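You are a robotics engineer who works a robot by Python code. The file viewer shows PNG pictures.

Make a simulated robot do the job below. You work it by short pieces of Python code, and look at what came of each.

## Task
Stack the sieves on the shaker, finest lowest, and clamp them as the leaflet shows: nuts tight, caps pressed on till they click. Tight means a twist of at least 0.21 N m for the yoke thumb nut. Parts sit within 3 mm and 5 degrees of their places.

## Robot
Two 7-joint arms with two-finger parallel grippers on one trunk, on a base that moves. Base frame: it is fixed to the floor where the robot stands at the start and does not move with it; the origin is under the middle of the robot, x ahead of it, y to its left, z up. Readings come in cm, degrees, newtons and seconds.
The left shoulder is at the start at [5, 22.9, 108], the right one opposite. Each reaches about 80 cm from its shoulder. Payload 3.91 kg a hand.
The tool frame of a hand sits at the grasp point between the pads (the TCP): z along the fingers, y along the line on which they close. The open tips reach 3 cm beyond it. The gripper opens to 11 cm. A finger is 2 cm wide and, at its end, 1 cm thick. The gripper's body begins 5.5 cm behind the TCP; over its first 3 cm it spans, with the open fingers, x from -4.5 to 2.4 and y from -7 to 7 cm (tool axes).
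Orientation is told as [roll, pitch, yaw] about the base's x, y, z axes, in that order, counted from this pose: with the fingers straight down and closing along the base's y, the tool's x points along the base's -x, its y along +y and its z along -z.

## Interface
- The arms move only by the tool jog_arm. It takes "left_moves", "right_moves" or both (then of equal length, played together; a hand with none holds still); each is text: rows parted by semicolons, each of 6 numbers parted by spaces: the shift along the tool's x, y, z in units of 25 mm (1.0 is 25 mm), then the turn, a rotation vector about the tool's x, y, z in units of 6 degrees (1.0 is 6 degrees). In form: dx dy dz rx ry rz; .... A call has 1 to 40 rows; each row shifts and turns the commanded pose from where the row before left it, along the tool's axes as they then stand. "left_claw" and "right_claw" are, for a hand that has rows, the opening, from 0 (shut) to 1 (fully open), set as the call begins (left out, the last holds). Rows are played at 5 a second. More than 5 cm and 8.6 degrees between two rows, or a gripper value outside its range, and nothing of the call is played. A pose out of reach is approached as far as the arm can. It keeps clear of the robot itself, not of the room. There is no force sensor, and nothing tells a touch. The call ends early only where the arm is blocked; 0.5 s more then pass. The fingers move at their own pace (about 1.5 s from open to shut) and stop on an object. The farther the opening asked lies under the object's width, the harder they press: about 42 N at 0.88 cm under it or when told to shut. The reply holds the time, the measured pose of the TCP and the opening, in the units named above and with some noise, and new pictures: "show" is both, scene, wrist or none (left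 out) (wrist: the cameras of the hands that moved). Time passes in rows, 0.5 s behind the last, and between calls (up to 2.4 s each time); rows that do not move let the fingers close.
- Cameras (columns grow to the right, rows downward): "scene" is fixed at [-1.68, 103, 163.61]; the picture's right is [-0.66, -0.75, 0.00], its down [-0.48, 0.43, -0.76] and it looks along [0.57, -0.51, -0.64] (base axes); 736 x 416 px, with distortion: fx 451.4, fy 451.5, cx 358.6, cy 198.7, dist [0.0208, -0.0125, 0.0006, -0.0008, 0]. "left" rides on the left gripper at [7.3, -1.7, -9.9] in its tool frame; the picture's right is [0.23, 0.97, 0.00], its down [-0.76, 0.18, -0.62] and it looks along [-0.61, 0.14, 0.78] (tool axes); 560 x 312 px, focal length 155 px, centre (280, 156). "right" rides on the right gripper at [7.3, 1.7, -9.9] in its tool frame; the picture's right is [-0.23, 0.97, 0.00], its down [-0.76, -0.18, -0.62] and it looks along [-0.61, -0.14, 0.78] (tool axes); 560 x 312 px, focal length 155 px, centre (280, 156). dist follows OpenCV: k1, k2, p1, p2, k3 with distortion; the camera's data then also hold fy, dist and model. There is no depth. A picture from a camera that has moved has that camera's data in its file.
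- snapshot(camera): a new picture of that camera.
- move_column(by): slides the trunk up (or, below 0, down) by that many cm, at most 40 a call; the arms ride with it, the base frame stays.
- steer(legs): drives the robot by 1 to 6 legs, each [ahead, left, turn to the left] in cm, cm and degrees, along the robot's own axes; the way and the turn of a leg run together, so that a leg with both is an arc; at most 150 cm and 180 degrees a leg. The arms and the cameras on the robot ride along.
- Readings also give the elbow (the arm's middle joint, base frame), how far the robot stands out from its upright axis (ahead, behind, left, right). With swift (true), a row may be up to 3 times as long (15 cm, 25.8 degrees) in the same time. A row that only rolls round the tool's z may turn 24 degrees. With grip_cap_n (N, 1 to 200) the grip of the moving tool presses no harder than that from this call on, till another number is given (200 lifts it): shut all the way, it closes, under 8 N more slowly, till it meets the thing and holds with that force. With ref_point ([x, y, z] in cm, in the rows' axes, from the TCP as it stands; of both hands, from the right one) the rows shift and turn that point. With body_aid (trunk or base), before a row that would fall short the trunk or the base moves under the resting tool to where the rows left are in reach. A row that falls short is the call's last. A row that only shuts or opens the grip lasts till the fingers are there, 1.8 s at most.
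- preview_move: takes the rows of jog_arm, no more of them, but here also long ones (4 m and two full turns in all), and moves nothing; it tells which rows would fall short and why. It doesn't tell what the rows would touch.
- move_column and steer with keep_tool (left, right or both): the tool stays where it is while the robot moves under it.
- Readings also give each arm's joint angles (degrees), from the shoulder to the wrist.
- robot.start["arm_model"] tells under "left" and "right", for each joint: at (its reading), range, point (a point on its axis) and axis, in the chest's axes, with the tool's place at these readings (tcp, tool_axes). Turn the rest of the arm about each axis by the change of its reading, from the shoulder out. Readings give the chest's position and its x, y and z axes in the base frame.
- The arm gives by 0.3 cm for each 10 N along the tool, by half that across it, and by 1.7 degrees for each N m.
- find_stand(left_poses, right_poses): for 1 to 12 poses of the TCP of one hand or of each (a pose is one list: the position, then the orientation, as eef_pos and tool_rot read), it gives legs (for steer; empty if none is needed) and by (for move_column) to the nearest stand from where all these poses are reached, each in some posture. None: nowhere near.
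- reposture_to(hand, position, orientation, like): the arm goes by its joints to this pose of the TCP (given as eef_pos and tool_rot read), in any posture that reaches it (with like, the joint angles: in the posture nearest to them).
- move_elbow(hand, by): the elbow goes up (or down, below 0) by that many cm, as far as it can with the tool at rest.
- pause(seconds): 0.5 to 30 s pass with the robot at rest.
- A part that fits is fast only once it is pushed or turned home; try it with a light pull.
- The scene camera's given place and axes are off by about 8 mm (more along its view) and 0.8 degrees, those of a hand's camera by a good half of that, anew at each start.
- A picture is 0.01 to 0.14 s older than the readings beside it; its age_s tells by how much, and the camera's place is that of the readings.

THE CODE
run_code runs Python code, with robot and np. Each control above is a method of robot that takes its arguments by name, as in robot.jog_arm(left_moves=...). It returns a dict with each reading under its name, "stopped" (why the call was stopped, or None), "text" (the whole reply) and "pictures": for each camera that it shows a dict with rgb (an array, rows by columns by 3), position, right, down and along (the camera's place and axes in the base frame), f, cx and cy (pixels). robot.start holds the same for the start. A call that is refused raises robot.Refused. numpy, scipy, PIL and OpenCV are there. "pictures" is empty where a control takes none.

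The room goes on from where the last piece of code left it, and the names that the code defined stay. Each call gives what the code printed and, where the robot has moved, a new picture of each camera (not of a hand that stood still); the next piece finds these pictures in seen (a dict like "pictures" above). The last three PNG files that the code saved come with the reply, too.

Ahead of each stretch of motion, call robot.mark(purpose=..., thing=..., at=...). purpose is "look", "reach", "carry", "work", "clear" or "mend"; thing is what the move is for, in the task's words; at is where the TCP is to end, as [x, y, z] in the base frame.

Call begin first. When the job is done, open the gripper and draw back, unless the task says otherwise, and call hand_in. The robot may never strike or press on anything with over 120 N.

Request:
begin()

```text
The code runs in /workdir/runs/start0.
clock: 0.0
left_eef_pos: [26.91, 22.77, 123.1]
left_tool_rot: [0.1, 0.1, 0.0]
left_width: 11.02
left_joint angles: [1.0, 139.4, 44.5, 104.2, -28.0, 105.5, -135.5]
left_elbow: [5.79, 41.97, 132.56]
right_eef_pos: [41.53, -2.49, 114.55]
right_tool_rot: [0.0, 0.0, 0.0]
right_width: 10.99
right_joint angles: [112.5, 13.0, -71.9, 80.6, -70.1, 115.2, -104.4]
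right_elbow: [33.28, -28.06, 120.24]
trunk travel left (down, up): [-30.0, 20.3]
robot x, y, heading: [-0.14, -0.3, -0.1]
stands out: [46.1, 29.5, 49.4, 34.8]
chest position: [0.0, 0.1, 107.91]
chest axes: [[1.0, 0.0, 0.0], [0.0, 1.0, 0.0], [0.0, 0.0, 1.0]]
at 0 s; pictures: scene, right, left
```

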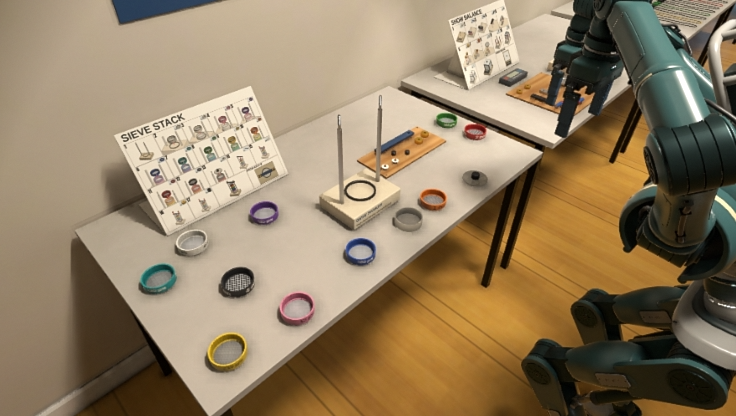

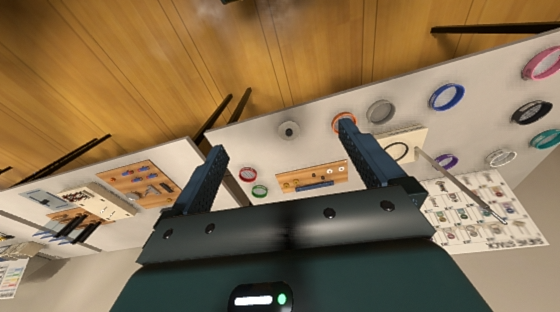

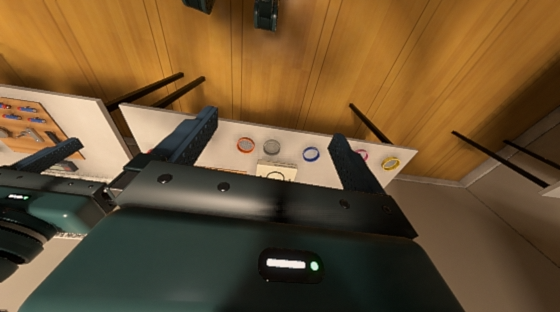

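```python
import numpy as np, cv2, json
from PIL import Image
s=robot.start
for k,v in s.items():
    if k=='pictures':
        for c,p in v.items():
            print(c,{a:(b if a!='rgb' else b.shape) for a,b in p.items()})
    else: print(k,v)
def crop(img,box,sc,name):
    x0,y0,x1,y1=box
    im=Image.fromarray(img[y0:y1,x0:x1]).resize((int((x1-x0)*sc),int((y1-y0)*sc)),Image.LANCZOS)
    im.save(name)
sc=s['pictures']['scene']['rgb']
crop(sc,(105,75,300,245),6,'a.png')
crop(sc,(300,80,510,250),6,'b.png')
crop(sc,(120,190,400,390),5,'c.png')
```

```text
stopped None
text clock: 0.0
left_eef_pos: [26.91, 22.77, 123.1]
left_tool_rot: [0.1, 0.1, 0.0]
left_width: 11.02
left_joint angles: [1.0, 139.4, 44.5, 104.2, -28.0, 105.5, -135.5]
left_elbow: [5.79, 41.97, 132.56]
right_eef_pos: [41.53, -2.49, 114.55]
right_tool_rot: [0.0, 0.0, 0.0]
right_width: 10.99
right_joint angles: [112.5, 13.0, -71.9, 80.6, -70.1, 115.2, -104.4]
right_elbow: [33.28, -28.06, 120.24]
trunk travel left (down, up): [-30.0, 20.3]
robot x, y, heading: [-0.14, -0.3, -0.1]
stands out: [46.1, 29.5, 49.4, 34.8]
chest position: [0.0, 0.1, 107.91]
chest axes: [[1.0, 0.0, 0.0], [0.0, 1.0, 0.0], [0.0, 0.0, 1.0]]
clock 0.0
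left_eef_pos [26.91, 22.77, 123.1]
left_tool_rot [0.1, 0.1, 0.0]
left_width 11.02
left_joint angles [1.0, 139.4, 44.5, 104.2, -28.0, 105.5, -135.5]
left_elbow [5.79, 41.97, 132.56]
right_eef_pos [41.53, -2.49, 114.55]
right_tool_rot [0.0, 0.0, 0.0]
right_width 10.99
right_joint angles [112.5, 13.0, -71.9, 80.6, -70.1, 115.2, -104.4]
right_elbow [33.28, -28.06, 120.24]
trunk travel left (down, up) [-30.0, 20.3]
robot x, y, heading [-0.14, -0.3, -0.1]
stands out [46.1, 29.5, 49.4, 34.8]
chest position [0.0, 0.1, 107.91]
chest axes [[1.0, 0.0, 0.0], [0.0, 1.0, 0.0], [0.0, 0.0, 1.0]]
scene {'position': array([ -1.68, 103.  , 163.61]), 'right': array([-0.6609, -0.7505,  0.    ]), 'down': array([-0.4836,  0.4258, -0.7648]), 'along': array([ 0.5739, -0.5054, -0.6443]), 'f': 451.4, 'cx': 358.6, 'cy': 198.7, 'fy': 451.5, 'dist': array([ 0.0208, -0.0125,  0.0006, -0.0008,  0.    ]), 'model': 'radial', 'age_s': 0.119, 'rgb': (416, 736, 3)}
right {'position': array([ 34.22,  -0.67, 124.48]), 'right': array([ 0.2282,  0.9736, -0.0024]), 'down': array([ 0.7615, -0.1769,  0.6236]), 'along': array([ 0.6067, -0.1442, -0.7818]), 'f': 154.6, 'cx': 280.0, 'cy': 156.0, 'age_s': 0.034, 'rgb': (312, 560, 3)}
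left {'position': array([ 19.63,  21.09, 132.99]), 'right': array([-2.267e-01,  9.739e-01, -4.000e-04]), 'down': array([0.7618, 0.1776, 0.623 ]), 'along': array([ 0.6068,  0.1409, -0.7823]), 'f': 154.6, 'cx': 280.0, 'cy': 156.0, 'age_s': 0.042, 'rgb': (312, 560, 3)}
arm_model {'left': {'at': [0.99, 139.44, 44.48, 104.2, -27.96, 105.5, -135.48], 'range': [[-66.0, 170.0], [-23.0, 147.0], [-147.0, 147.0], [2.0, 144.0], [-164.0, 164.0], [-115.0, 115.0], [-172.0, 172.0]], 'point': [[5.0, 16.46, 0.0], [5.0, 22.9, 0.0], [4.88, 28.95, 7.06], [6.0, 41.99, 24.48], [12.92, 36.51, 28.75], [26.94, 22.73, 34.2], [26.94, 22.73, 28.7]], 'axis': [[0.0, -1.0, 0.0], [0.9999, 0.0, 0.0172], [0.0131, -0.6503, -0.7596], [0.7086, 0.542, -0.4518], [-0.6872, 0.6756, -0.2673], [0.7011, 0.7131, -0.0001], [0.0, 0.0001, 1.0]], 'slides': [False, False, False, False, False, False, False], 'tcp': [26.94, 22.73, 15.2], 'tool_axes': [[-1.0, -0.0001, 0.0], [-0.0001, 1.0, -0.0001], [0.0, -0.0001, -1.0]]}, 'right': {'at': [112.54, 13.03, -71.93, 80.55, -70.1, 115.16, -104.4], 'range': [[-66.0, 170.0], [-23.0, 147.0], [-147.0, 147.0], [2.0, 144.0], [-164.0, 164.0], [-115.0, 115.0], [-172.0, 172.0]], 'point': [[5.0, -16.46, 0.0], [5.0, -22.9, 0.0], [13.37, -25.0, 3.47], [33.05, -28.04, 12.31], [36.97, -20.37, 17.01], [41.57, -2.48, 25.68], [41.57, -2.49, 20.18]], 'axis': [[0.0, -1.0, 0.0], [0.3833, 0.0, -0.9236], [0.8999, -0.2254, 0.3734], [-0.429, -0.3022, 0.8513], [0.2257, 0.8767, 0.4249], [-0.9685, 0.2492, 0.0002], [-0.0003, -0.0003, -1.0]], 'slides': [False, False, False, False, False, False, False], 'tcp': [41.57, -2.49, 6.68], 'tool_axes': [[-1.0, 0.0006, 0.0003], [0.0006, 1.0, -0.0003], [-0.0003, -0.0003, -1.0]]}}
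at 0 s; pictures: a.png, b.png, c.png
```

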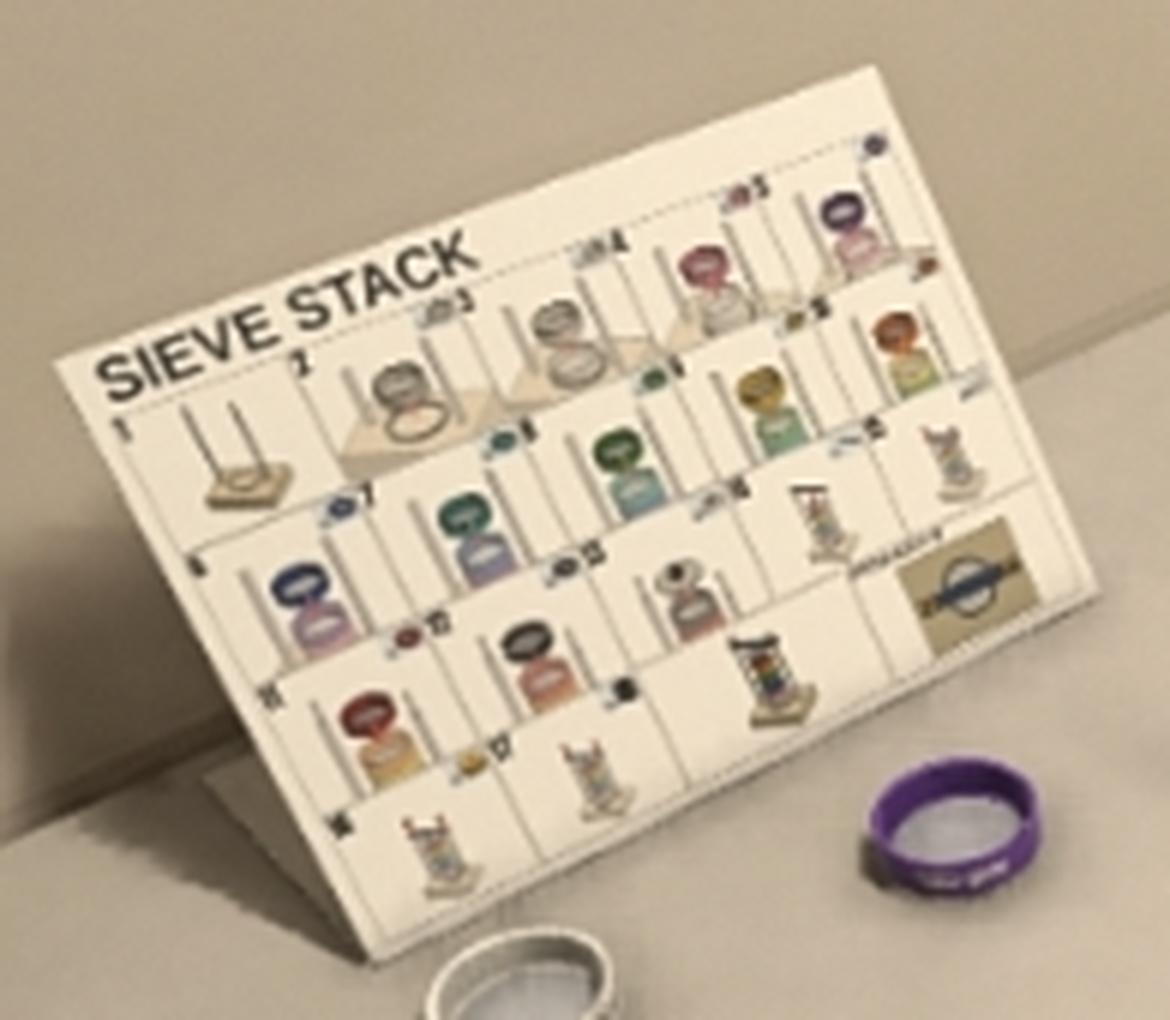

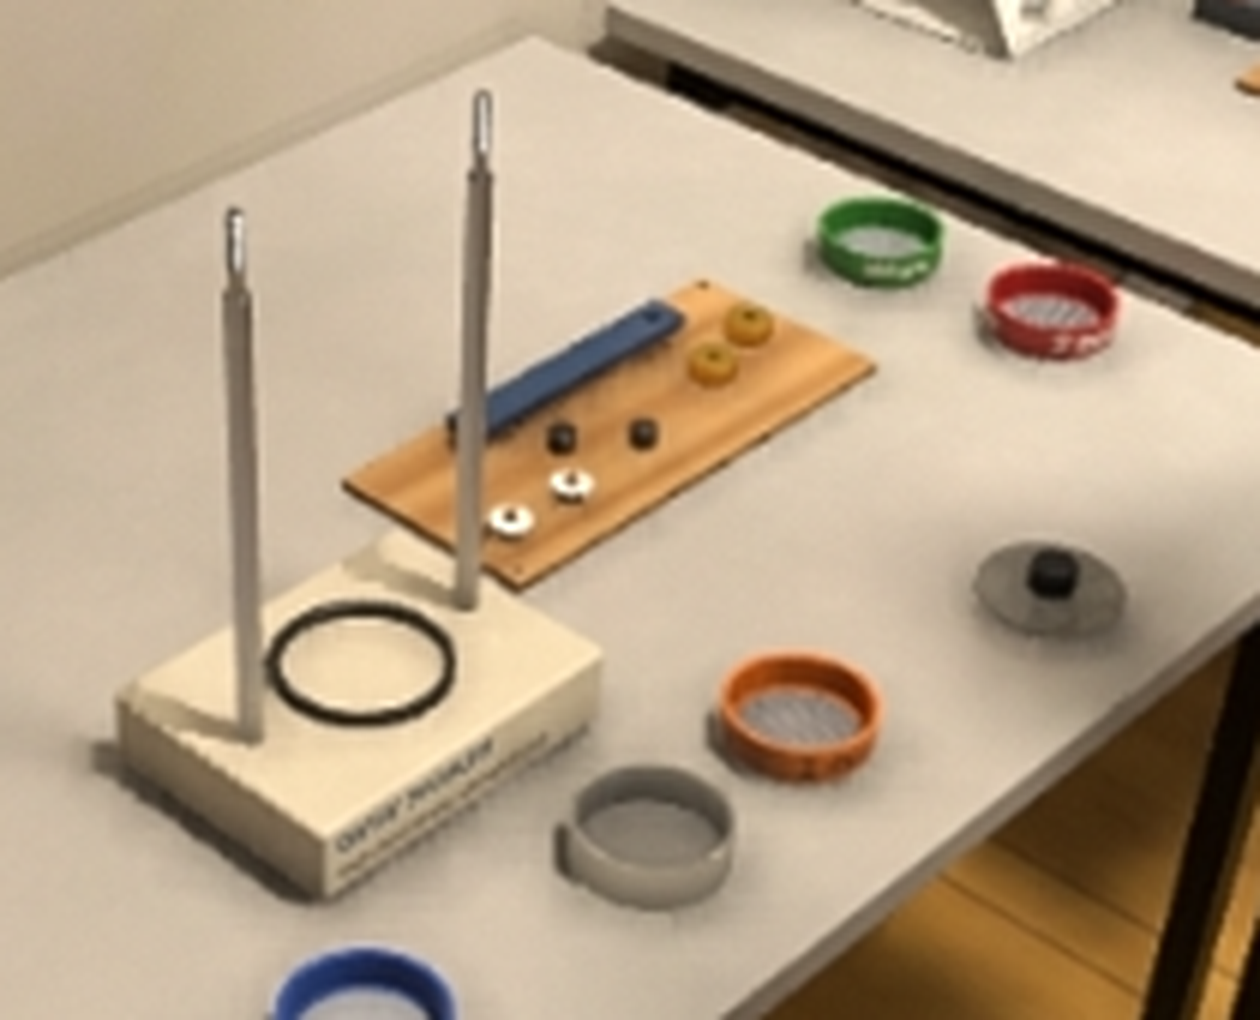

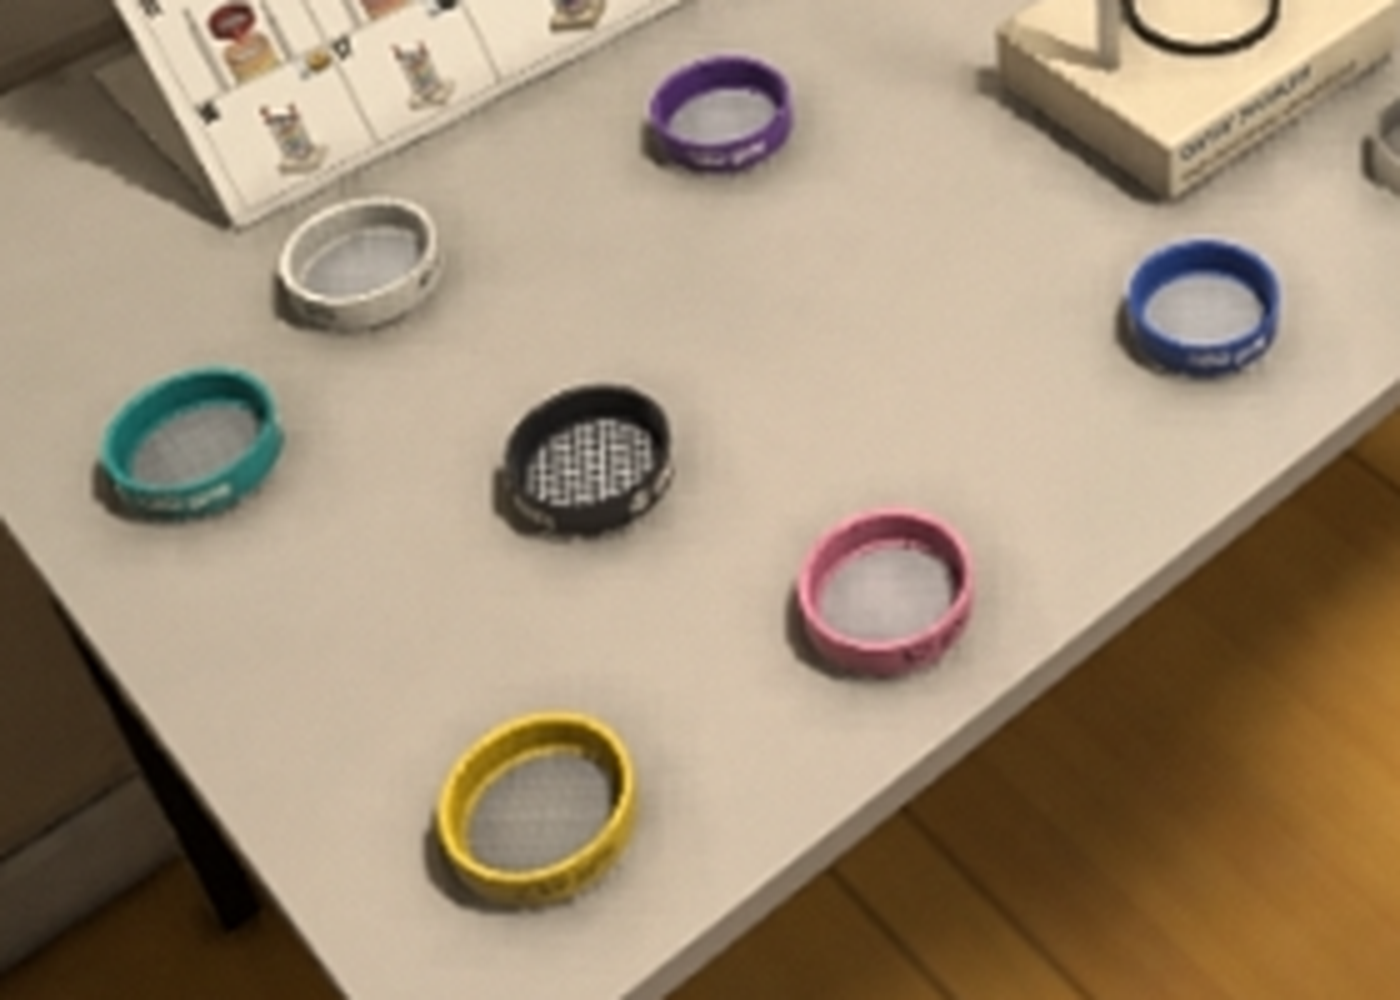

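```python
def snap(c):
    r=robot.snapshot(camera=c); return r['pictures'][c]
P0={}
for c in ['scene','left','right']:
    ps=[snap(c) for i in range(6)]
    p=dict(ps[-1]); p['rgb']=np.mean([q['rgb'].astype(float) for q in ps],0).round().astype(np.uint8); P0[c]=p
    print(c,[q['position'] for q in ps][:3])
r=robot.snapshot(camera='scene'); print({k:v for k,v in r.items() if k not in('pictures',)})
crop(P0['right']['rgb'],(200,20,560,260),4,'a.png')
crop(P0['left']['rgb'],(200,110,420,210),6,'b.png')
# rectified leaflet
sc=P0['scene']['rgb']
src=np.float32([[114,135],[251,85.5],[288.5,174],[167,235.5]]);dst=np.float32([[0,0],[1500,0],[1500,1050],[0,1050]])
H=cv2.getPerspectiveTransform(src,dst)
Image.fromarray(cv2.warpPerspective(sc,H,(1500,1050),flags=cv2.INTER_LANCZOS4)).save('c.png')
```

```text
scene [array([ -1.68, 103.  , 163.61]), array([ -1.68, 103.  , 163.61]), array([ -1.68, 103.  , 163.61])]
left [array([ 19.63,  21.09, 132.99]), array([ 19.63,  21.09, 132.99]), array([ 19.63,  21.09, 132.99])]
right [array([ 34.22,  -0.67, 124.48]), array([ 34.22,  -0.67, 124.48]), array([ 34.22,  -0.67, 124.48])]
{'stopped': None, 'text': 'taken', 'taken': ''}
at 0 s; pictures: a.png, b.png, c.png
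```

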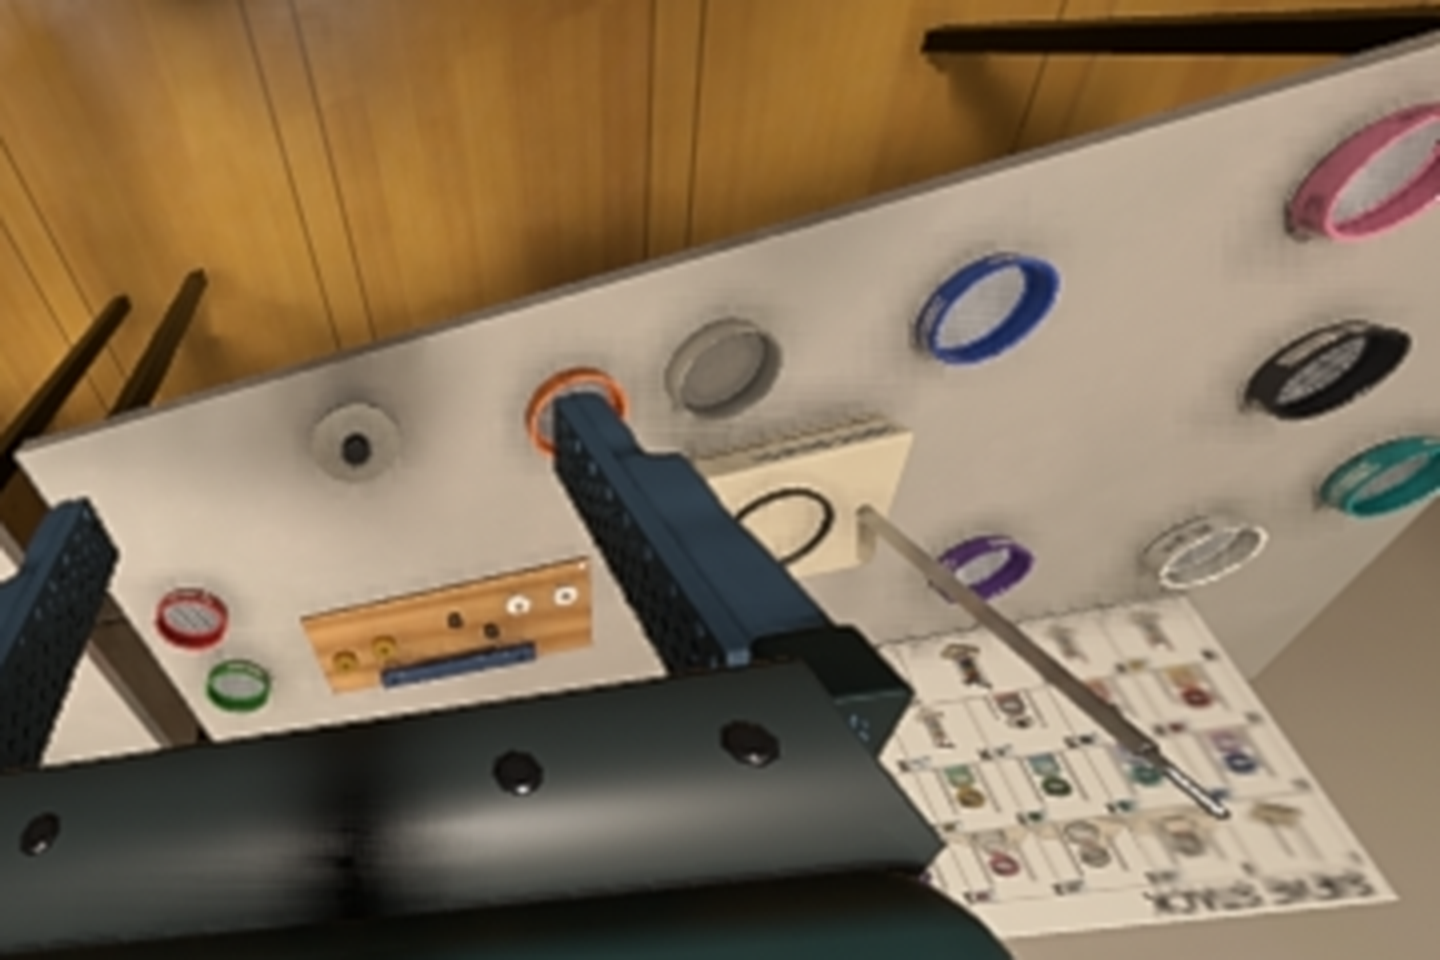

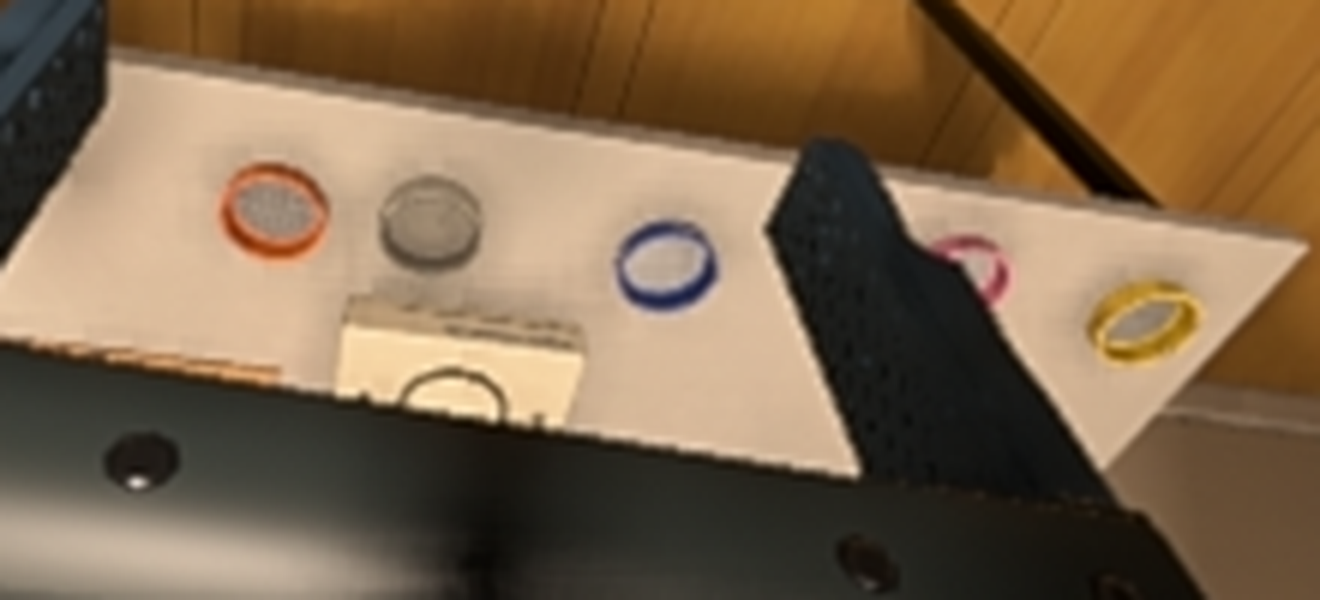

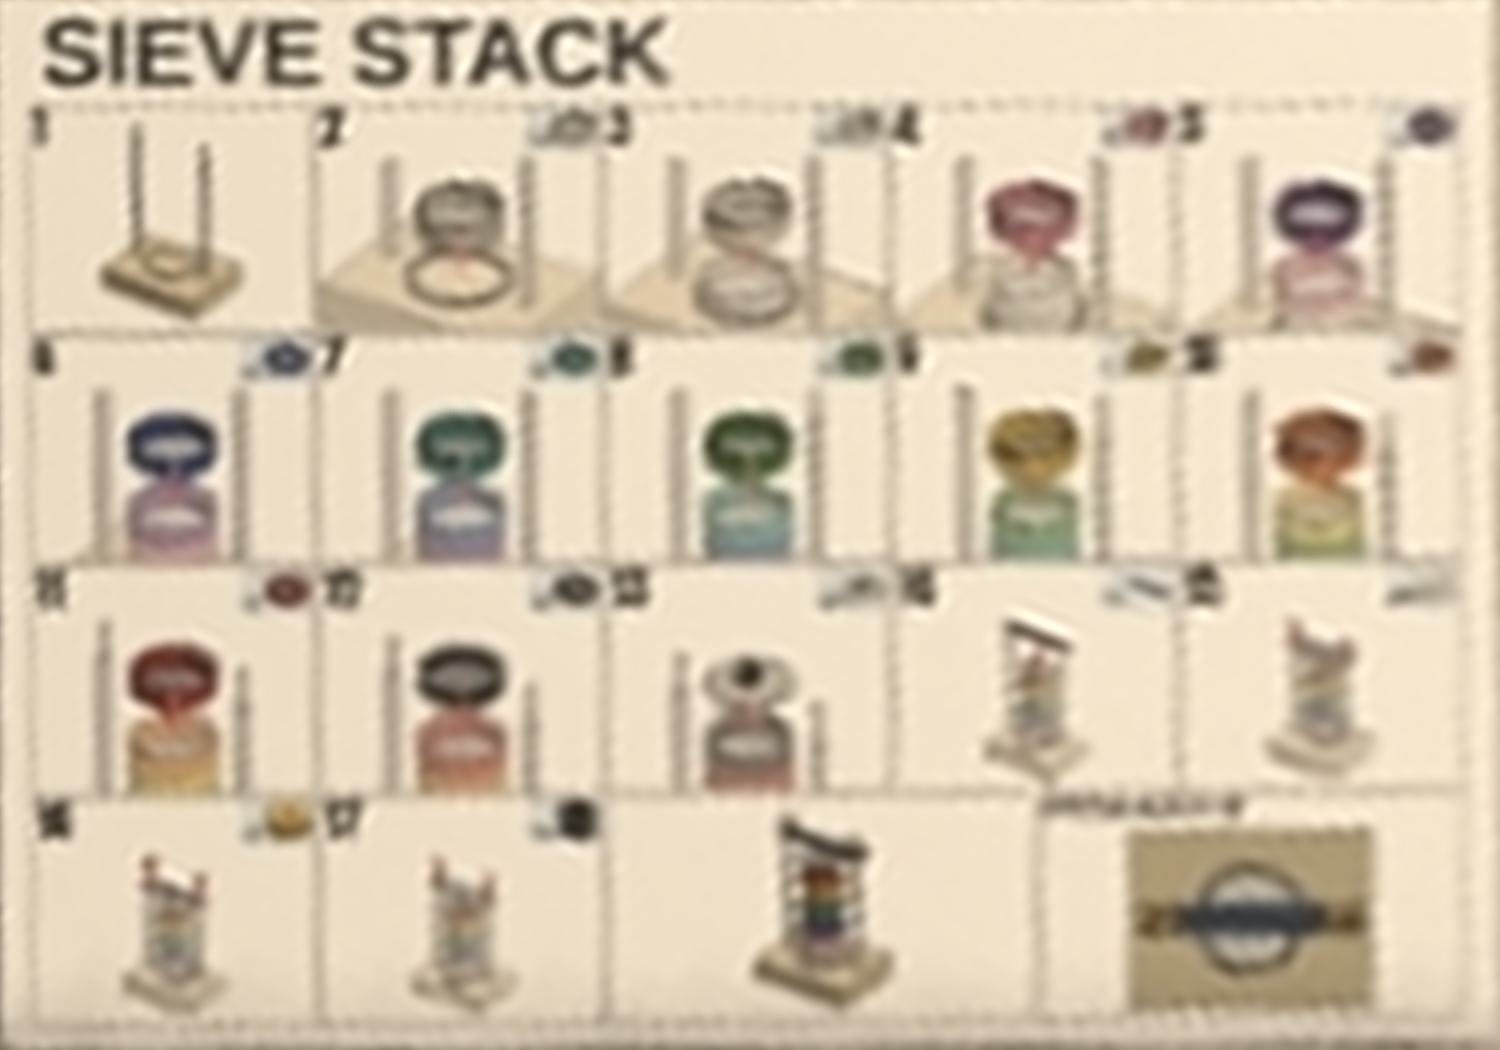

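```python
def ray(p,uv):
    u,v=uv
    fx=p['f'];fy=p.get('fy',fx)
    if 'dist' in p:
        K=np.array([[fx,0,p['cx']],[0,fy,p['cy']],[0,0,1]])
        x,y=cv2.undistortPoints(np.array([[[u,v]]],float),K,np.array(p['dist']))[0,0]
    else: x,y=(u-p['cx'])/fx,(v-p['cy'])/fy
    d=x*np.array(p['right'])+y*np.array(p['down'])+np.array(p['along'])
    return np.array(p['position'],float),d/np.linalg.norm(d)
def proj(p,X):
    X=np.atleast_2d(np.array(X,float))-p['position']
    z=X@p['along'];x=X@p['right']/z;y=X@p['down']/z
    if 'dist' in p:
        k1,k2,p1,p2,k3=p['dist'];r2=x*x+y*y;c=1+k1*r2+k2*r2**2+k3*r2**3
        x,y=x*c+2*p1*x*y+p2*(r2+2*x*x),y*c+p1*(r2+2*y*y)+2*p2*x*y
    return np.stack([p['f']*x+p['cx'],p.get('fy',p['f'])*y+p['cy']],1)
def tri(obs):
    A=np.zeros((3,3));b=np.zeros(3)
    for p,uv in obs:
        o,d=ray(p,uv);M=np.eye(3)-np.outer(d,d);A+=M;b+=M@o
    X=np.linalg.solve(A,b)
    return X.round(2),[ (proj(p,X)[0]-uv).round(1) for p,uv in obs]
def onz(p,uv,z):
    o,d=ray(p,uv);return o+d*(z-o[2])/d[2]
S,Lc,Rc=P0['scene'],P0['left'],P0['right']
b=lambda x,y:(300+x/6-.5,80+y/6-.5)
c=lambda x,y:(120+x/5-.5,190+y/5-.5)
ra=lambda x,y:(200+x/4-.5,20+y/4-.5)
la=lambda x,y:(200+x/6-.5,110+y/6-.5)
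print('lidknob',tri([(S,b(1052,565)),(Rc,ra(356,450))]))
print('washer1',tri([(S,b(511,520)),(Rc,ra(565,595))]))
print('washer2',tri([(S,b(571,484)),(Rc,ra(518,605))]))
print('cap1',tri([(S,b(562,437)),(Rc,ra(491,630))]))
print('cap2',tri([(S,b(643,433)),(Rc,ra(455,620))]))
print('nut1',tri([(S,b(712,358)),(Rc,ra(384,647))]))
print('nut2',tri([(S,b(748,320)),(Rc,ra(345,661))]))
print('rodtopL',tri([(S,b(235,208)),(Rc,ra(1226,815))]))
print('rodshL',tri([(S,b(237,292)),(Rc,ra(1150,750))]))
print('rodbotL',tri([(S,b(250,738)),(Rc,ra(865,513))]))
print('shakercorner',tri([(S,b(326,838)),(Rc,ra(912,433)),(Lc,la(586,352))]))
print('tablecorner',tri([(S,(543,152)),(Rc,ra(17,452))]))
print('board',tri([(S,b(520,586)),(Rc,ra(589,558))]),tri([(S,b(876,367)),(Rc,ra(302,618))]))
print('blue',tri([(S,c(1204,295)),(Rc,ra(993,311)),(Lc,la(667,269))]))
print('pan',tri([(S,b(652,820)),(Rc,ra(728,372)),(Lc,la(431,227))]))
print('yellow',tri([(S,c(536,800)),(Lc,la(1150,326))]))
```

```text
lidknob (array([62.55, -4.3 , 74.27]), [array([-0.5, -0.6]), array([-0.2, -0.7])])
washer1 (array([85.59, 14.66, 74.1 ]), [array([-0.5, -1.1]), array([-0.2, -1. ])])
washer2 (array([85.96,  9.57, 74.05]), [array([-0.6, -1.2]), array([-0.2, -1.1])])
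cap1 (array([89.77,  6.42, 73.81]), [array([-0.4, -0.9]), array([-0.1, -0.8])])
cap2 (array([87.04,  2.48, 73.82]), [array([-0.5, -1.2]), array([-0.2, -1. ])])
nut1 (array([89.56, -6.21, 74.05]), [array([-0.4, -0.9]), array([-0.1, -0.8])])
nut2 (array([ 91.19, -11.3 ,  73.88]), [array([-0.3, -0.9]), array([-0.1, -0.7])])
rodtopL (array([ 77.3 ,  40.2 , 106.82]), [array([-0.2, -0.9]), array([-0.5, -1.1])])
rodshL (array([ 77.3 ,  40.25, 102.77]), [array([-0.2, -0.9]), array([-0.4, -1. ])])
rodbotL (array([77.54, 40.33, 77.66]), [array([-0.7, -1.3]), array([-0.3, -1.1])])
shakercorner (array([69.67, 41.8 , 76.89]), [array([ 0.4, -0.1]), array([-1.8, -1.7]), array([0.6, 1.6])])
tablecorner (array([ 56.87, -37.19,  71.  ]), [array([-1.1, -0.6]), array([-0.7, -1. ])])
board (array([81.87, 17.49, 72.93]), [array([-0.5, -1. ]), array([-0.2, -0.9])]) (array([ 83.85, -14.92,  72.59]), [array([-0.6, -1.2]), array([-0.2, -1.1])])
blue (array([61.43, 46.45, 74.5 ]), [array([1. , 0.3]), array([-2.3, -0.8]), array([0.9, 1.5])])
pan (array([61.99, 27.18, 74.32]), [array([1. , 0.3]), array([-1.8, -1.2]), array([0.9, 1.8])])
yellow (array([58.26, 88.47, 73.75]), [array([1.2, 1.9]), array([-0.2,  0.9])])
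at 0 s; pictures: none, as the robot has not moved
```

```python
zt=72.4
rim={'yellow':c(536,800),'pink':c(886,578),'black':c(587,447),'teal':c(190,430),'white':c(359,252),'purple':c(721,102),'blue':c(1204,295),'pan':b(652,820),'orange':b(800,703),'red':b(1052,297),'green':b(880,229)}
for k,uv in rim.items(): print(k,onz(S,uv,zt+2.4).round(1))
for uv in [(75,229),(213,416),(388,87),(543,152)]: print('table',onz(S,uv,zt).round(1))
print('leaflet',onz(S,(167,235.5),zt).round(1),onz(S,(288.5,174),zt).round(1))
for n,uv in dict(rodL=b(250,738),rodR=b(466,604),ring=b(362,662),c1=b(326,838),c2=b(603,655),c3=b(117,697)).items(): print(n,onz(S,uv,77.3).round(1))
print('ringw',np.linalg.norm(onz(S,b(267,662),77.3)-onz(S,b(457,662),77.3)))
print('panw',np.linalg.norm(onz(S,b(568,820),74.8)-onz(S,b(737,820),74.8)))
print('yoke',onz(S,b(455,428),74).round(1),onz(S,b(672,310),74).round(1))
print('legs',onz(S,(485,286),0).round(1),onz(S,(166,374),0).round(1))
print('wheel',onz(S,(555,400),0).round(1),onz(S,(595,345),0).round(1))
crop(S['rgb'],(480,0,736,416),3,'a.png')
crop(Lc['rgb'],(0,0,560,312),2.5,'b.png')
crop(Rc['rgb'],(0,0,560,312),2.5,'c.png')
```

```text
yellow [58.1 88.6 74.8]
pink [57.7 70.4 74.8]
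black [74.2 77.  74.8]
teal [88.4 91.4 74.8]
white [94.6 79.4 74.8]
purple [92.1 57.8 74.8]
blue [61.5 46.8 74.8]
pan [61.9 27.7 74.8]
orange [63.1 15.6 74.8]
red [ 79.1 -25.9  74.8]
green [ 91.6 -24.4  74.8]
table [123.5 101.8  72.4]
table [48.4 97.4 72.4]
table [128.6 -29.1  72.4]
table [ 55.5 -35.   72.4]
leaflet [103.4  83.1  72.4] [104.7  40.6  72.4]
rodL [77.3 40.3 77.3]
rodR [78.1 25.  77.3]
ring [78.1 32.3 77.3]
c1 [69.4 42.2 77.3]
c2 [70.4 22.7 77.3]
c3 [84.1 43.3 77.3]
ringw 9.622050987460977
panw 8.221334158887847
yoke [93.9 11.  74. ] [94.5 -8.1 74. ]
legs [ 59.5 -27.8   0. ] [114.6  98.9   0. ]
wheel [10.6 -3.8  0. ] [ 11.9 -36.5   0. ]
at 0 s; pictures: a.png, b.png, c.png
```

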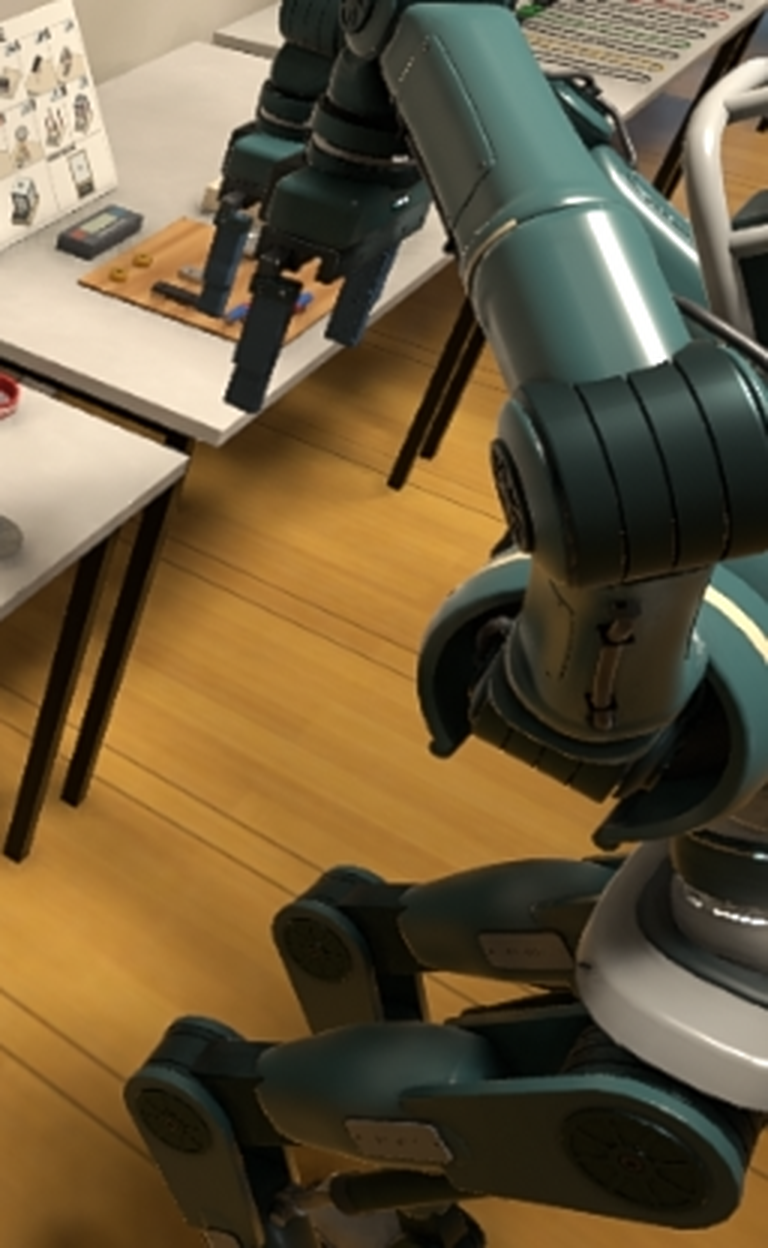

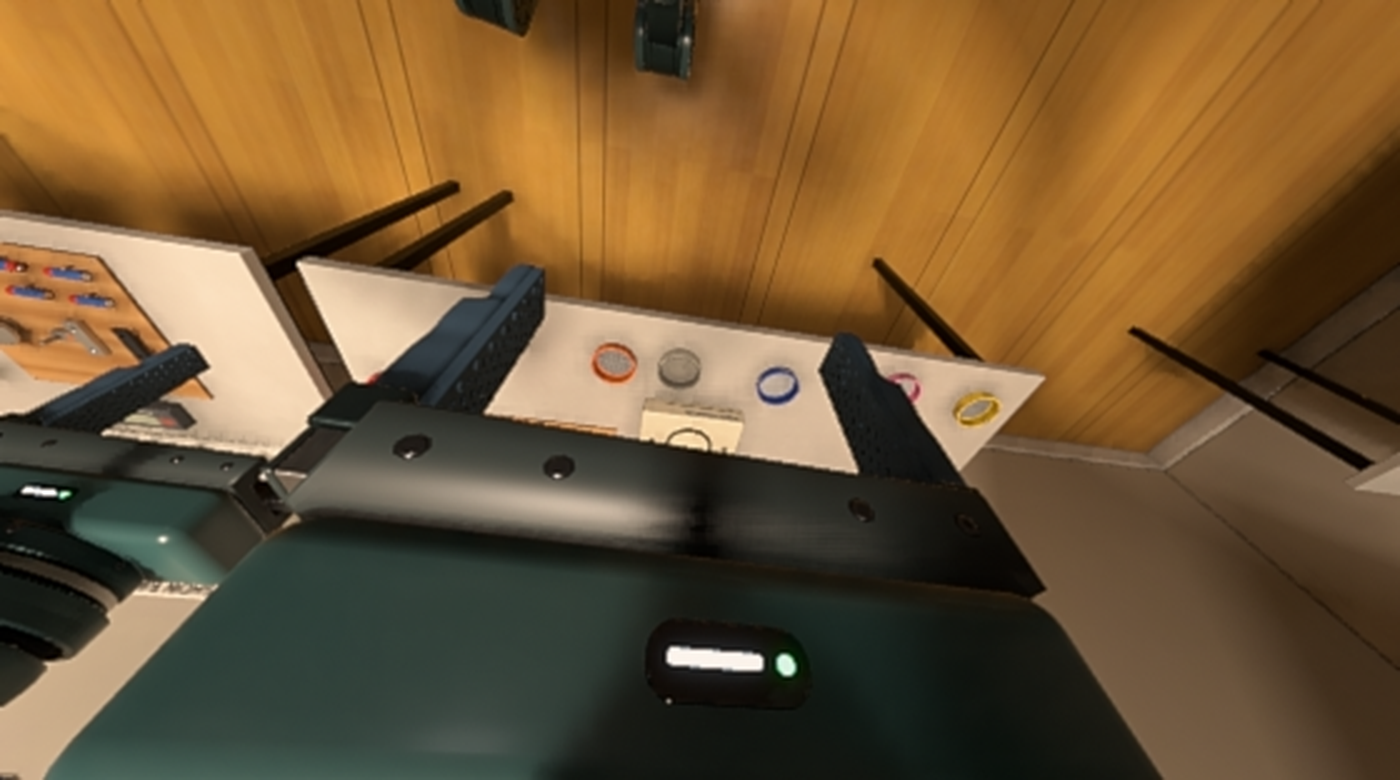

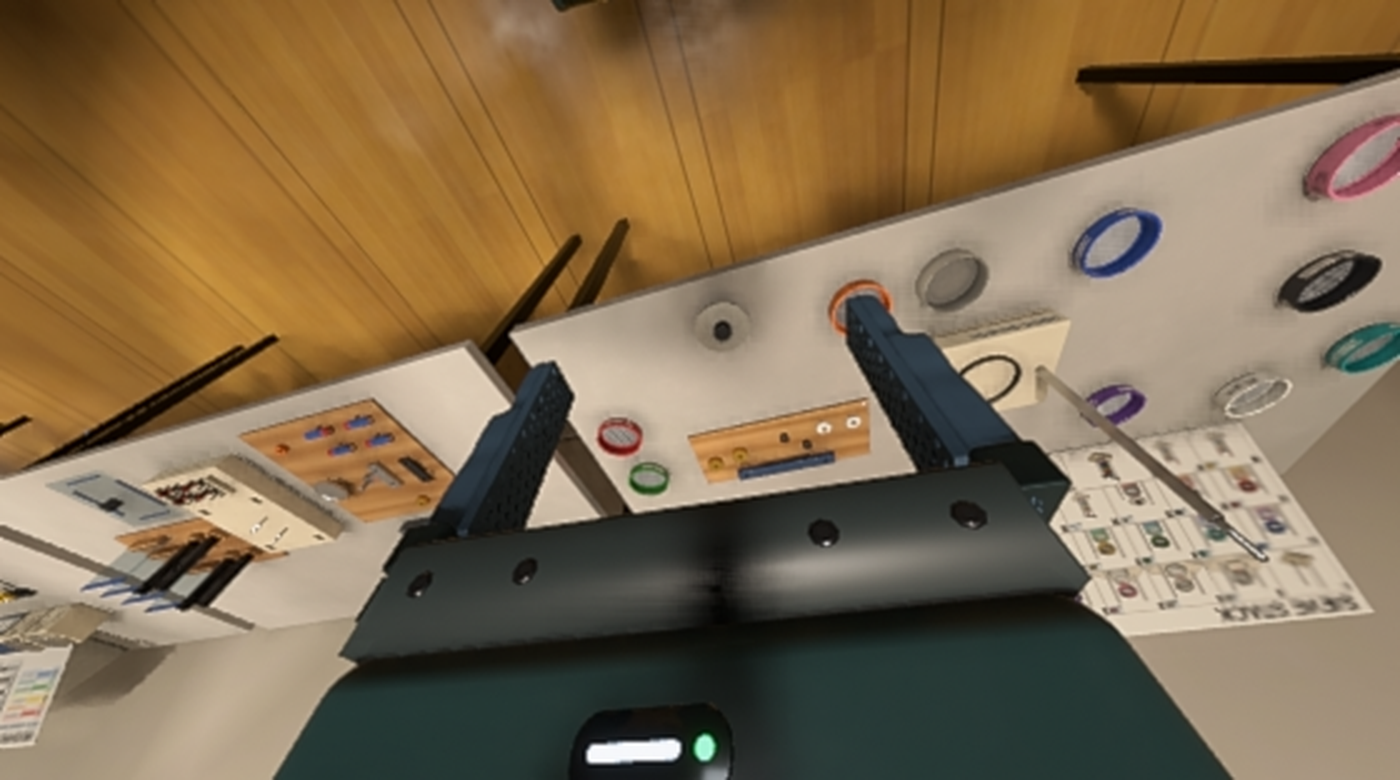

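```python
def ony(p,uv,y):
    o,d=ray(p,uv);return o+d*(y-o[1])/d[1]
print('knee L',tri([(S,(524,362)),(Lc,(265,29))]))
print('knee R',tri([(S,(572,306)),(Lc,(205,12))]))
for y in (-5,0,5,10): print('pelvis',ony(S,(673,320),y).round(1),'waist',ony(S,(702,285),y).round(1))
crop(S['rgb'],(500,230,736,416),5,'a.png')
from scipy.spatial.transform import Rotation as Rot
R0=np.diag([-1.,1,-1])
def rpy2R(rpy): return Rot.from_euler('xyz',rpy,degrees=True).as_matrix()@R0
def R2rpy(R): return Rot.from_matrix(R@R0.T).as_euler('xyz',degrees=True)
def toolR(yaw,pitch,flip=True):
    # fingers point down, leaned by pitch toward heading yaw; flip: camera on the far/top side
    R=R0.copy()
    if flip: R=Rot.from_euler('z',180,degrees=True).as_matrix()@R
    return Rot.from_euler('z',yaw,degrees=True).as_matrix()@Rot.from_euler('y',-pitch,degrees=True).as_matrix()@R
print(toolR(0,40).round(2),R2rpy(toolR(3,40)))
def pose(p,R): return [float(x) for x in list(p)+list(R2rpy(R))]
import inspect
print([a for a in dir(robot) if not a.startswith('_')])
L=[pose([60.5,27.7,75.5],toolR(3,40)),pose([93.3,79.4,75.5],toolR(20,40)),pose([76.5,32.5,80.5],toolR(3,40)),pose([87,91,75.5],toolR(30,40)),pose([56.5,70.4,75.5],toolR(30,40))]
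print(robot.find_stand(left_poses=L)['text'])
Rr=[pose([94,1.5,76],toolR(93,0)),pose([85.6,14.7,76],toolR(3,0)),pose([91.2,-11.3,76],toolR(3,0)),pose([77.3,40.3,110],toolR(3,0))]
print(robot.find_stand(right_poses=Rr)['text'])
```

```text
knee L (array([20.41, 13.51, 32.41]), [array([1.8, 0.9]), array([0.1, 1.4])])
knee R (array([ 20.65, -13.88,  36.63]), [array([1.7, 0.6]), array([0.5, 1.6])])
pelvis [-3.2 -5.  63.1] waist [-3.6 -5.  77.7]
pelvis [-3.1  0.  67.8] waist [-3.5  0.  81.7]
pelvis [-3.   5.  72.4] waist [-3.4  5.  85.6]
pelvis [-2.9 10.  77.1] waist [-3.3 10.  89.6]
[[ 0.77 -0.    0.64]
 [-0.   -1.    0.  ]
 [ 0.64 -0.   -0.77]] [-1.27222187e-14  4.00000000e+01 -1.77000000e+02]
['Refused', 'start']
legs: [[30.0, 30.0, 0.0], [0.0, 0.0, -30.0]]
by: 0.0
legs: [[30.0, 15.0, 0.0], [0.0, 0.0, 60.0]]
by: 0.0
at 0 s; pictures: scene, a.png
```

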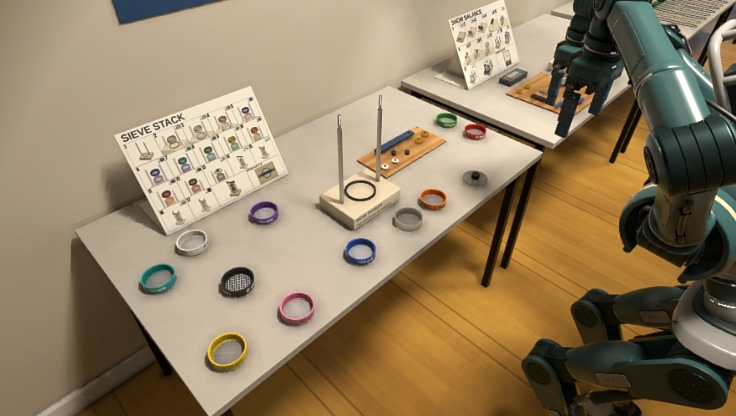

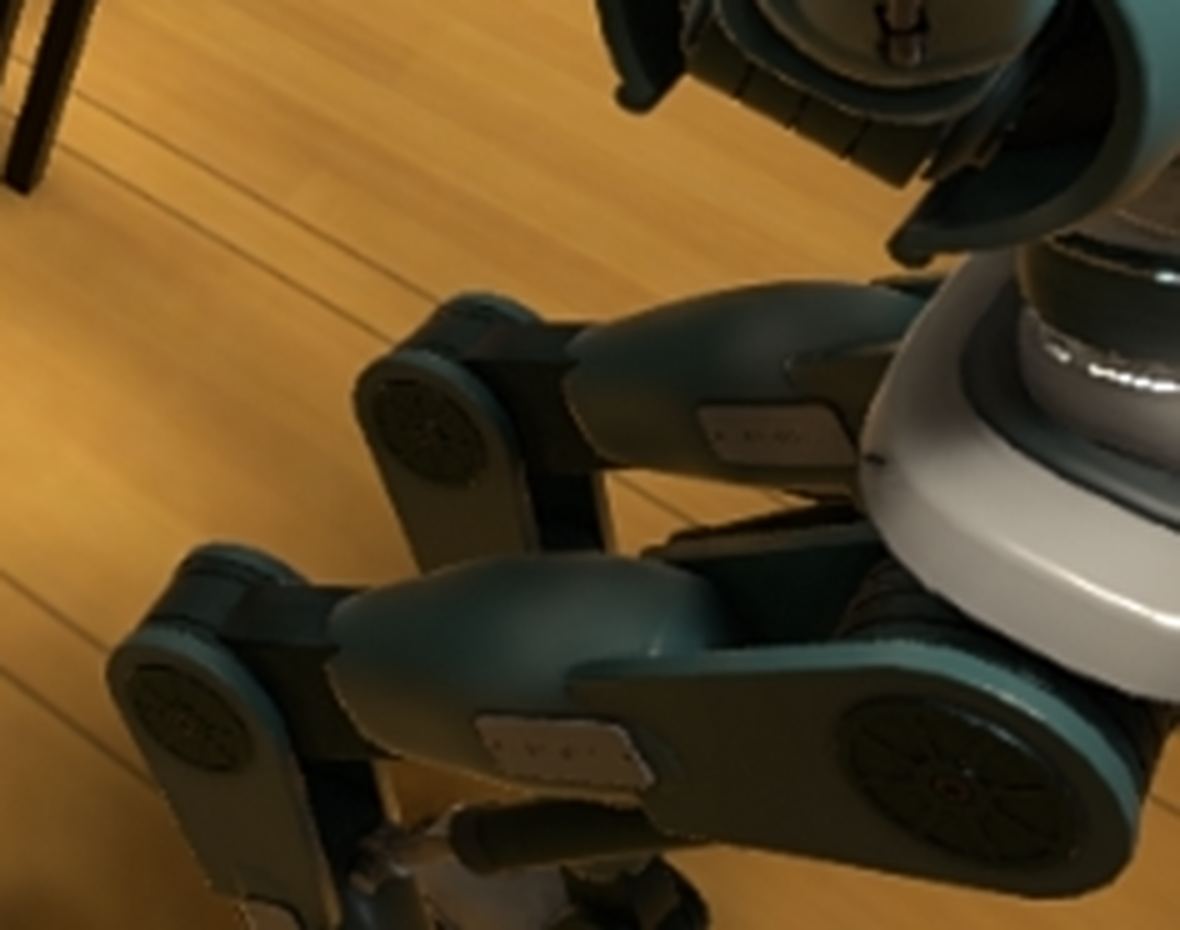

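```python
from scipy.optimize import least_squares
AM=robot.start['arm_model']
def rotm(ax,a):
    ax=np.array(ax,float);ax/=np.linalg.norm(ax);K=np.array([[0,-ax[2],ax[1]],[ax[2],0,-ax[0]],[-ax[1],ax[0],0]])
    return np.eye(3)+np.sin(a)*K+(1-np.cos(a))*K@K
def fk(h,q):
    m=AM[h];R=np.eye(3);t=np.zeros(3);el=None;J=[]
    for i in range(7):
        p=np.array(m['point'][i]);J.append((R@p+t,R@np.array(m['axis'][i])))
        Ri=rotm(m['axis'][i],np.radians(q[i]-m['at'][i]))
        t=t+R@(p-Ri@p);R=R@Ri
    return R@np.array(m['tcp'])+t,R@np.array(m['tool_axes']).T,J
def ik(h,p,R,q0,wq=0.002):
    rg=np.array(AM[h]['range']);mid=rg.mean(1);hw=(rg[:,1]-rg[:,0])/2
    def f(q):
        pp,RR,_=fk(h,q)
        return np.r_[pp-p,Rot.from_matrix(RR@R.T).as_rotvec()*30,wq*30*((q-mid)/hw)**3]
    r=least_squares(f,np.clip(q0,rg[:,0]+1,rg[:,1]-1),bounds=(rg[:,0],rg[:,1]),max_nfev=60)
    return r.x,np.linalg.norm(r.fun[:6]),np.min(np.minimum(r.x-rg[:,0],rg[:,1]-r.x))
def Rz(a): return Rot.from_euler('z',a,degrees=True).as_matrix()
def test(h,stand,p,R,q0=(20,40,0,90,0,0,0)):
    x,y,hd,z=stand
    pc=Rz(-hd)@(np.array(p)-[x,y,z]);q,e,m=ik(h,pc,Rz(-hd)@R,np.array(q0,float))
    el=Rz(hd)@fk(h,q)[2][3][0]+[x,y,z]
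    return q.round(0),round(e,2),round(m),el.round(0)
def tcpfor(g,R,d=2.0): return np.array(g)-d*R[:,2]
for stand in [(24,36,3,108),(28,33,3,112)]:
  print(stand)
  for h,n,g,yaw,pit in [('right','pan',(61.9,27.7,74),3,40),('left','white',(94.6,79.4,74),15,40),('left','pink',(57.7,70.4,74),10,40),('left','purple',(92,57.8,74),0,40),('left','blue',(61.5,46.8,74),-10,40),('left','teal',(88.4,91.4,74),25,40),('left','yellow',(58,88.6,74),35,40),('left','black',(74.2,77,74),15,40),('right','green',(91.6,-24.4,74),-30,40),('right','red',(79,-26,74),-35,40),('right','orange',(63,15.6,74),3,40),('left','low',(77.8,32.6,79),3,40),('left','lowpre',(66,32,82),3,40),('left','high',(77.8,32.6,101),3,40),('left','highpre',(66,32,103),3,40),('right','low',(77.8,32.6,79),3,40),('right','high',(77.8,32.6,101),3,40)]:
    R=toolR(yaw,pit);print(h,n,*test(h,stand,tcpfor(g,R),R))
```

```text
(24, 36, 3, 108)
right pan [  19.   32.  -62.  131.   -5.  -93. -114.] 0.0 13 [41. -1. 83.]
left white [  72.   32.  -90.   37. -111.   35.   30.] 0.0 35 [ 53.  75. 100.]
left pink [ -8.  81. -36. 137.   7. -58. -96.] 0.0 7 [ 27.  90. 102.]
left purple [  70.   27.  -89.   64. -134.   45.   52.] 0.0 30 [54. 73. 98.]
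left blue [  42.   41.  -83.  131.    7.  -82. -105.] 0.0 13 [43. 79. 90.]
left teal [  70.   46.  -89.   44. -113.   34.   35.] 0.0 42 [ 48.  81. 100.]
left yellow [ -5.  99. -41. 120.  14. -44. -70.] 0.0 24 [ 28.  90. 112.]
left black [  44.   68.  -67.  105. -149.   52.   66.] 0.0 15 [36. 88. 99.]
right green [ 70.  37. -92.   8. -80.  32.   4.] 0.15 6 [55. -2. 99.]
right red [-66. 127.   0.  73.  45.  -9. -66.] 1.05 0 [ 49. -10. 114.]
right orange [  14.   60.  -53.  136.    7.  -74. -110.] 0.0 8 [ 37. -12.  92.]
left low [ 74.   4. -95.  86.  34. -81. -90.] 0.0 27 [58. 61. 99.]
left lowpre [  85.    2. -105.  109.   43.  -93.  -68.] 0.0 22 [ 59.  60. 105.]
left high [111.   4. -98.  89.  71. -81. -93.] 0.0 27 [ 57.  61. 119.]
left highpre [125.   4. -98. 109.  83. -84. -75.] 0.0 27 [ 53.  61. 126.]
right low [ 72.  27. -93. 104.  32. -77. -95.] 0.0 38 [58.  3. 99.]
right high [111.  27. -97. 106.  69. -80. -98.] 0.0 35 [ 58.   3. 118.]
(28, 33, 3, 112)
right pan [   6.   25.  -63.  127.  -19.  -90. -116.] 0.0 17 [39. -1. 83.]
left white [  66.   39.  -89.   45. -116.   31.   34.] 0.0 43 [ 54.  75. 102.]
left pink [  4.  88. -63. 133. -11. -50. -78.] 0.0 11 [ 31.  87. 109.]
left purple [  59.   34.  -80.   72. -144.   45.   53.] 0.0 20 [54. 73. 99.]
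left blue [  26.   48.  -80.  132.   -4.  -75. -107.] 0.0 12 [41. 78. 92.]
left teal [  62.   51.  -85.   46. -114.   29.   33.] 0.0 44 [ 49.  80. 102.]
left yellow [ -1.  99. -56. 115.  -2. -37. -58.] 0.0 29 [ 31.  87. 115.]
left black [  39.   73.  -72.  104.   24.  -42. -107.] 0.0 40 [ 37.  86. 104.]
right green [  61.   54.  -85.   45.   62.  -31. -136.] 0.0 36 [ 53. -12. 103.]
right red [  27.   75.  -53.   80.   38.  -39. -112.] 0.0 60 [ 41. -19. 104.]
right orange [   7.   53.  -59.  135.   -7.  -75. -106.] 0.0 9 [ 39. -13.  92.]
left low [  53.   10.  -81.   96.   15.  -88. -100.] 0.0 27 [57. 61. 94.]
left lowpre [  23.    3.  -65.  117.  -15. -107. -120.] 0.0 8 [45. 57. 84.]
left high [ 110.   10. -101.  104.   67.  -81.  -83.] 0.0 33 [ 61.  61. 122.]
left highpre [ 124.    7. -100.  122.   79.  -84.  -64.] 0.0 22 [ 57.  59. 129.]
right low [ 61.  22. -89. 104.  21. -83. -94.] 0.0 32 [60.  2. 97.]
right high [103.  23. -94. 112.  62. -86. -89.] 0.0 29 [ 63.   2. 119.]
at 0 s; pictures: none, as the robot has not moved
```

```python
import pickle
ST={}; LOG=[]; CMD={}
def upd(r,tag=''):
    for h in('left','right'):
        if h+'_eef_pos' in r:
            ST[h]=dict(p=np.array(r[h+'_eef_pos'],float),R=rpy2R(r[h+'_tool_rot']),w=r[h+'_width'],q=np.array(r[h+'_joint angles']),el=r[h+'_elbow'])
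    if 'chest position' in r: ST['chest']=np.array(r['chest position']);ST['cax']=np.array(r['chest axes'])
    ST['r']=r
    if r.get('stopped'): print('STOPPED',r['stopped'])
def show(h):
    s=ST[h];print(h,s['p'],R2rpy(s['R']).round(1),'w',s['w'],'q',s['q'],'el',s['el'])
def grab(c,tag,n=4):
    ps=[snap(c) for i in range(n)]
    p=dict(ps[-1]);p['rgb']=np.mean([q['rgb'].astype(float) for q in ps],0).round().astype(np.uint8)
    p['cam']=c;p['tag']=tag
    if c!='scene': p['tp']=ST[c]['p'].copy();p['tR']=ST[c]['R'].copy();p['w']=ST[c]['w']
    LOG.append(p);print('pic',len(LOG)-1,c,tag);return p
upd(robot.start)
for c_ in('scene','left','right'):
    p=P0[c_];p['cam']=c_;p['tag']='start'
    if c_!='scene': p['tp']=ST[c_]['p'].copy();p['tR']=ST[c_]['R'].copy();p['w']=ST[c_]['w']
    LOG.append(p)
st0=(0,0,0,108)
pr,Rr_=np.array([39,-12,93.]),toolR(0,35)
pl,Rl_=np.array([44,34,97.]),toolR(10,40)
qr=test('right',st0,pr,Rr_);ql=test('left',st0,pl,Rl_);print(qr,ql)
```

```text
(array([-55., 146.,  57., 138.,  64., -69., -71.]), np.float64(0.0), 1, array([ 28., -39., 122.])) (array([ -15.,  115.,   12.,  132.,   65.,  -53., -105.]), np.float64(0.0), 12, array([ 10.,  51., 121.]))
at 0 s; pictures: none, as the robot has not moved
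```

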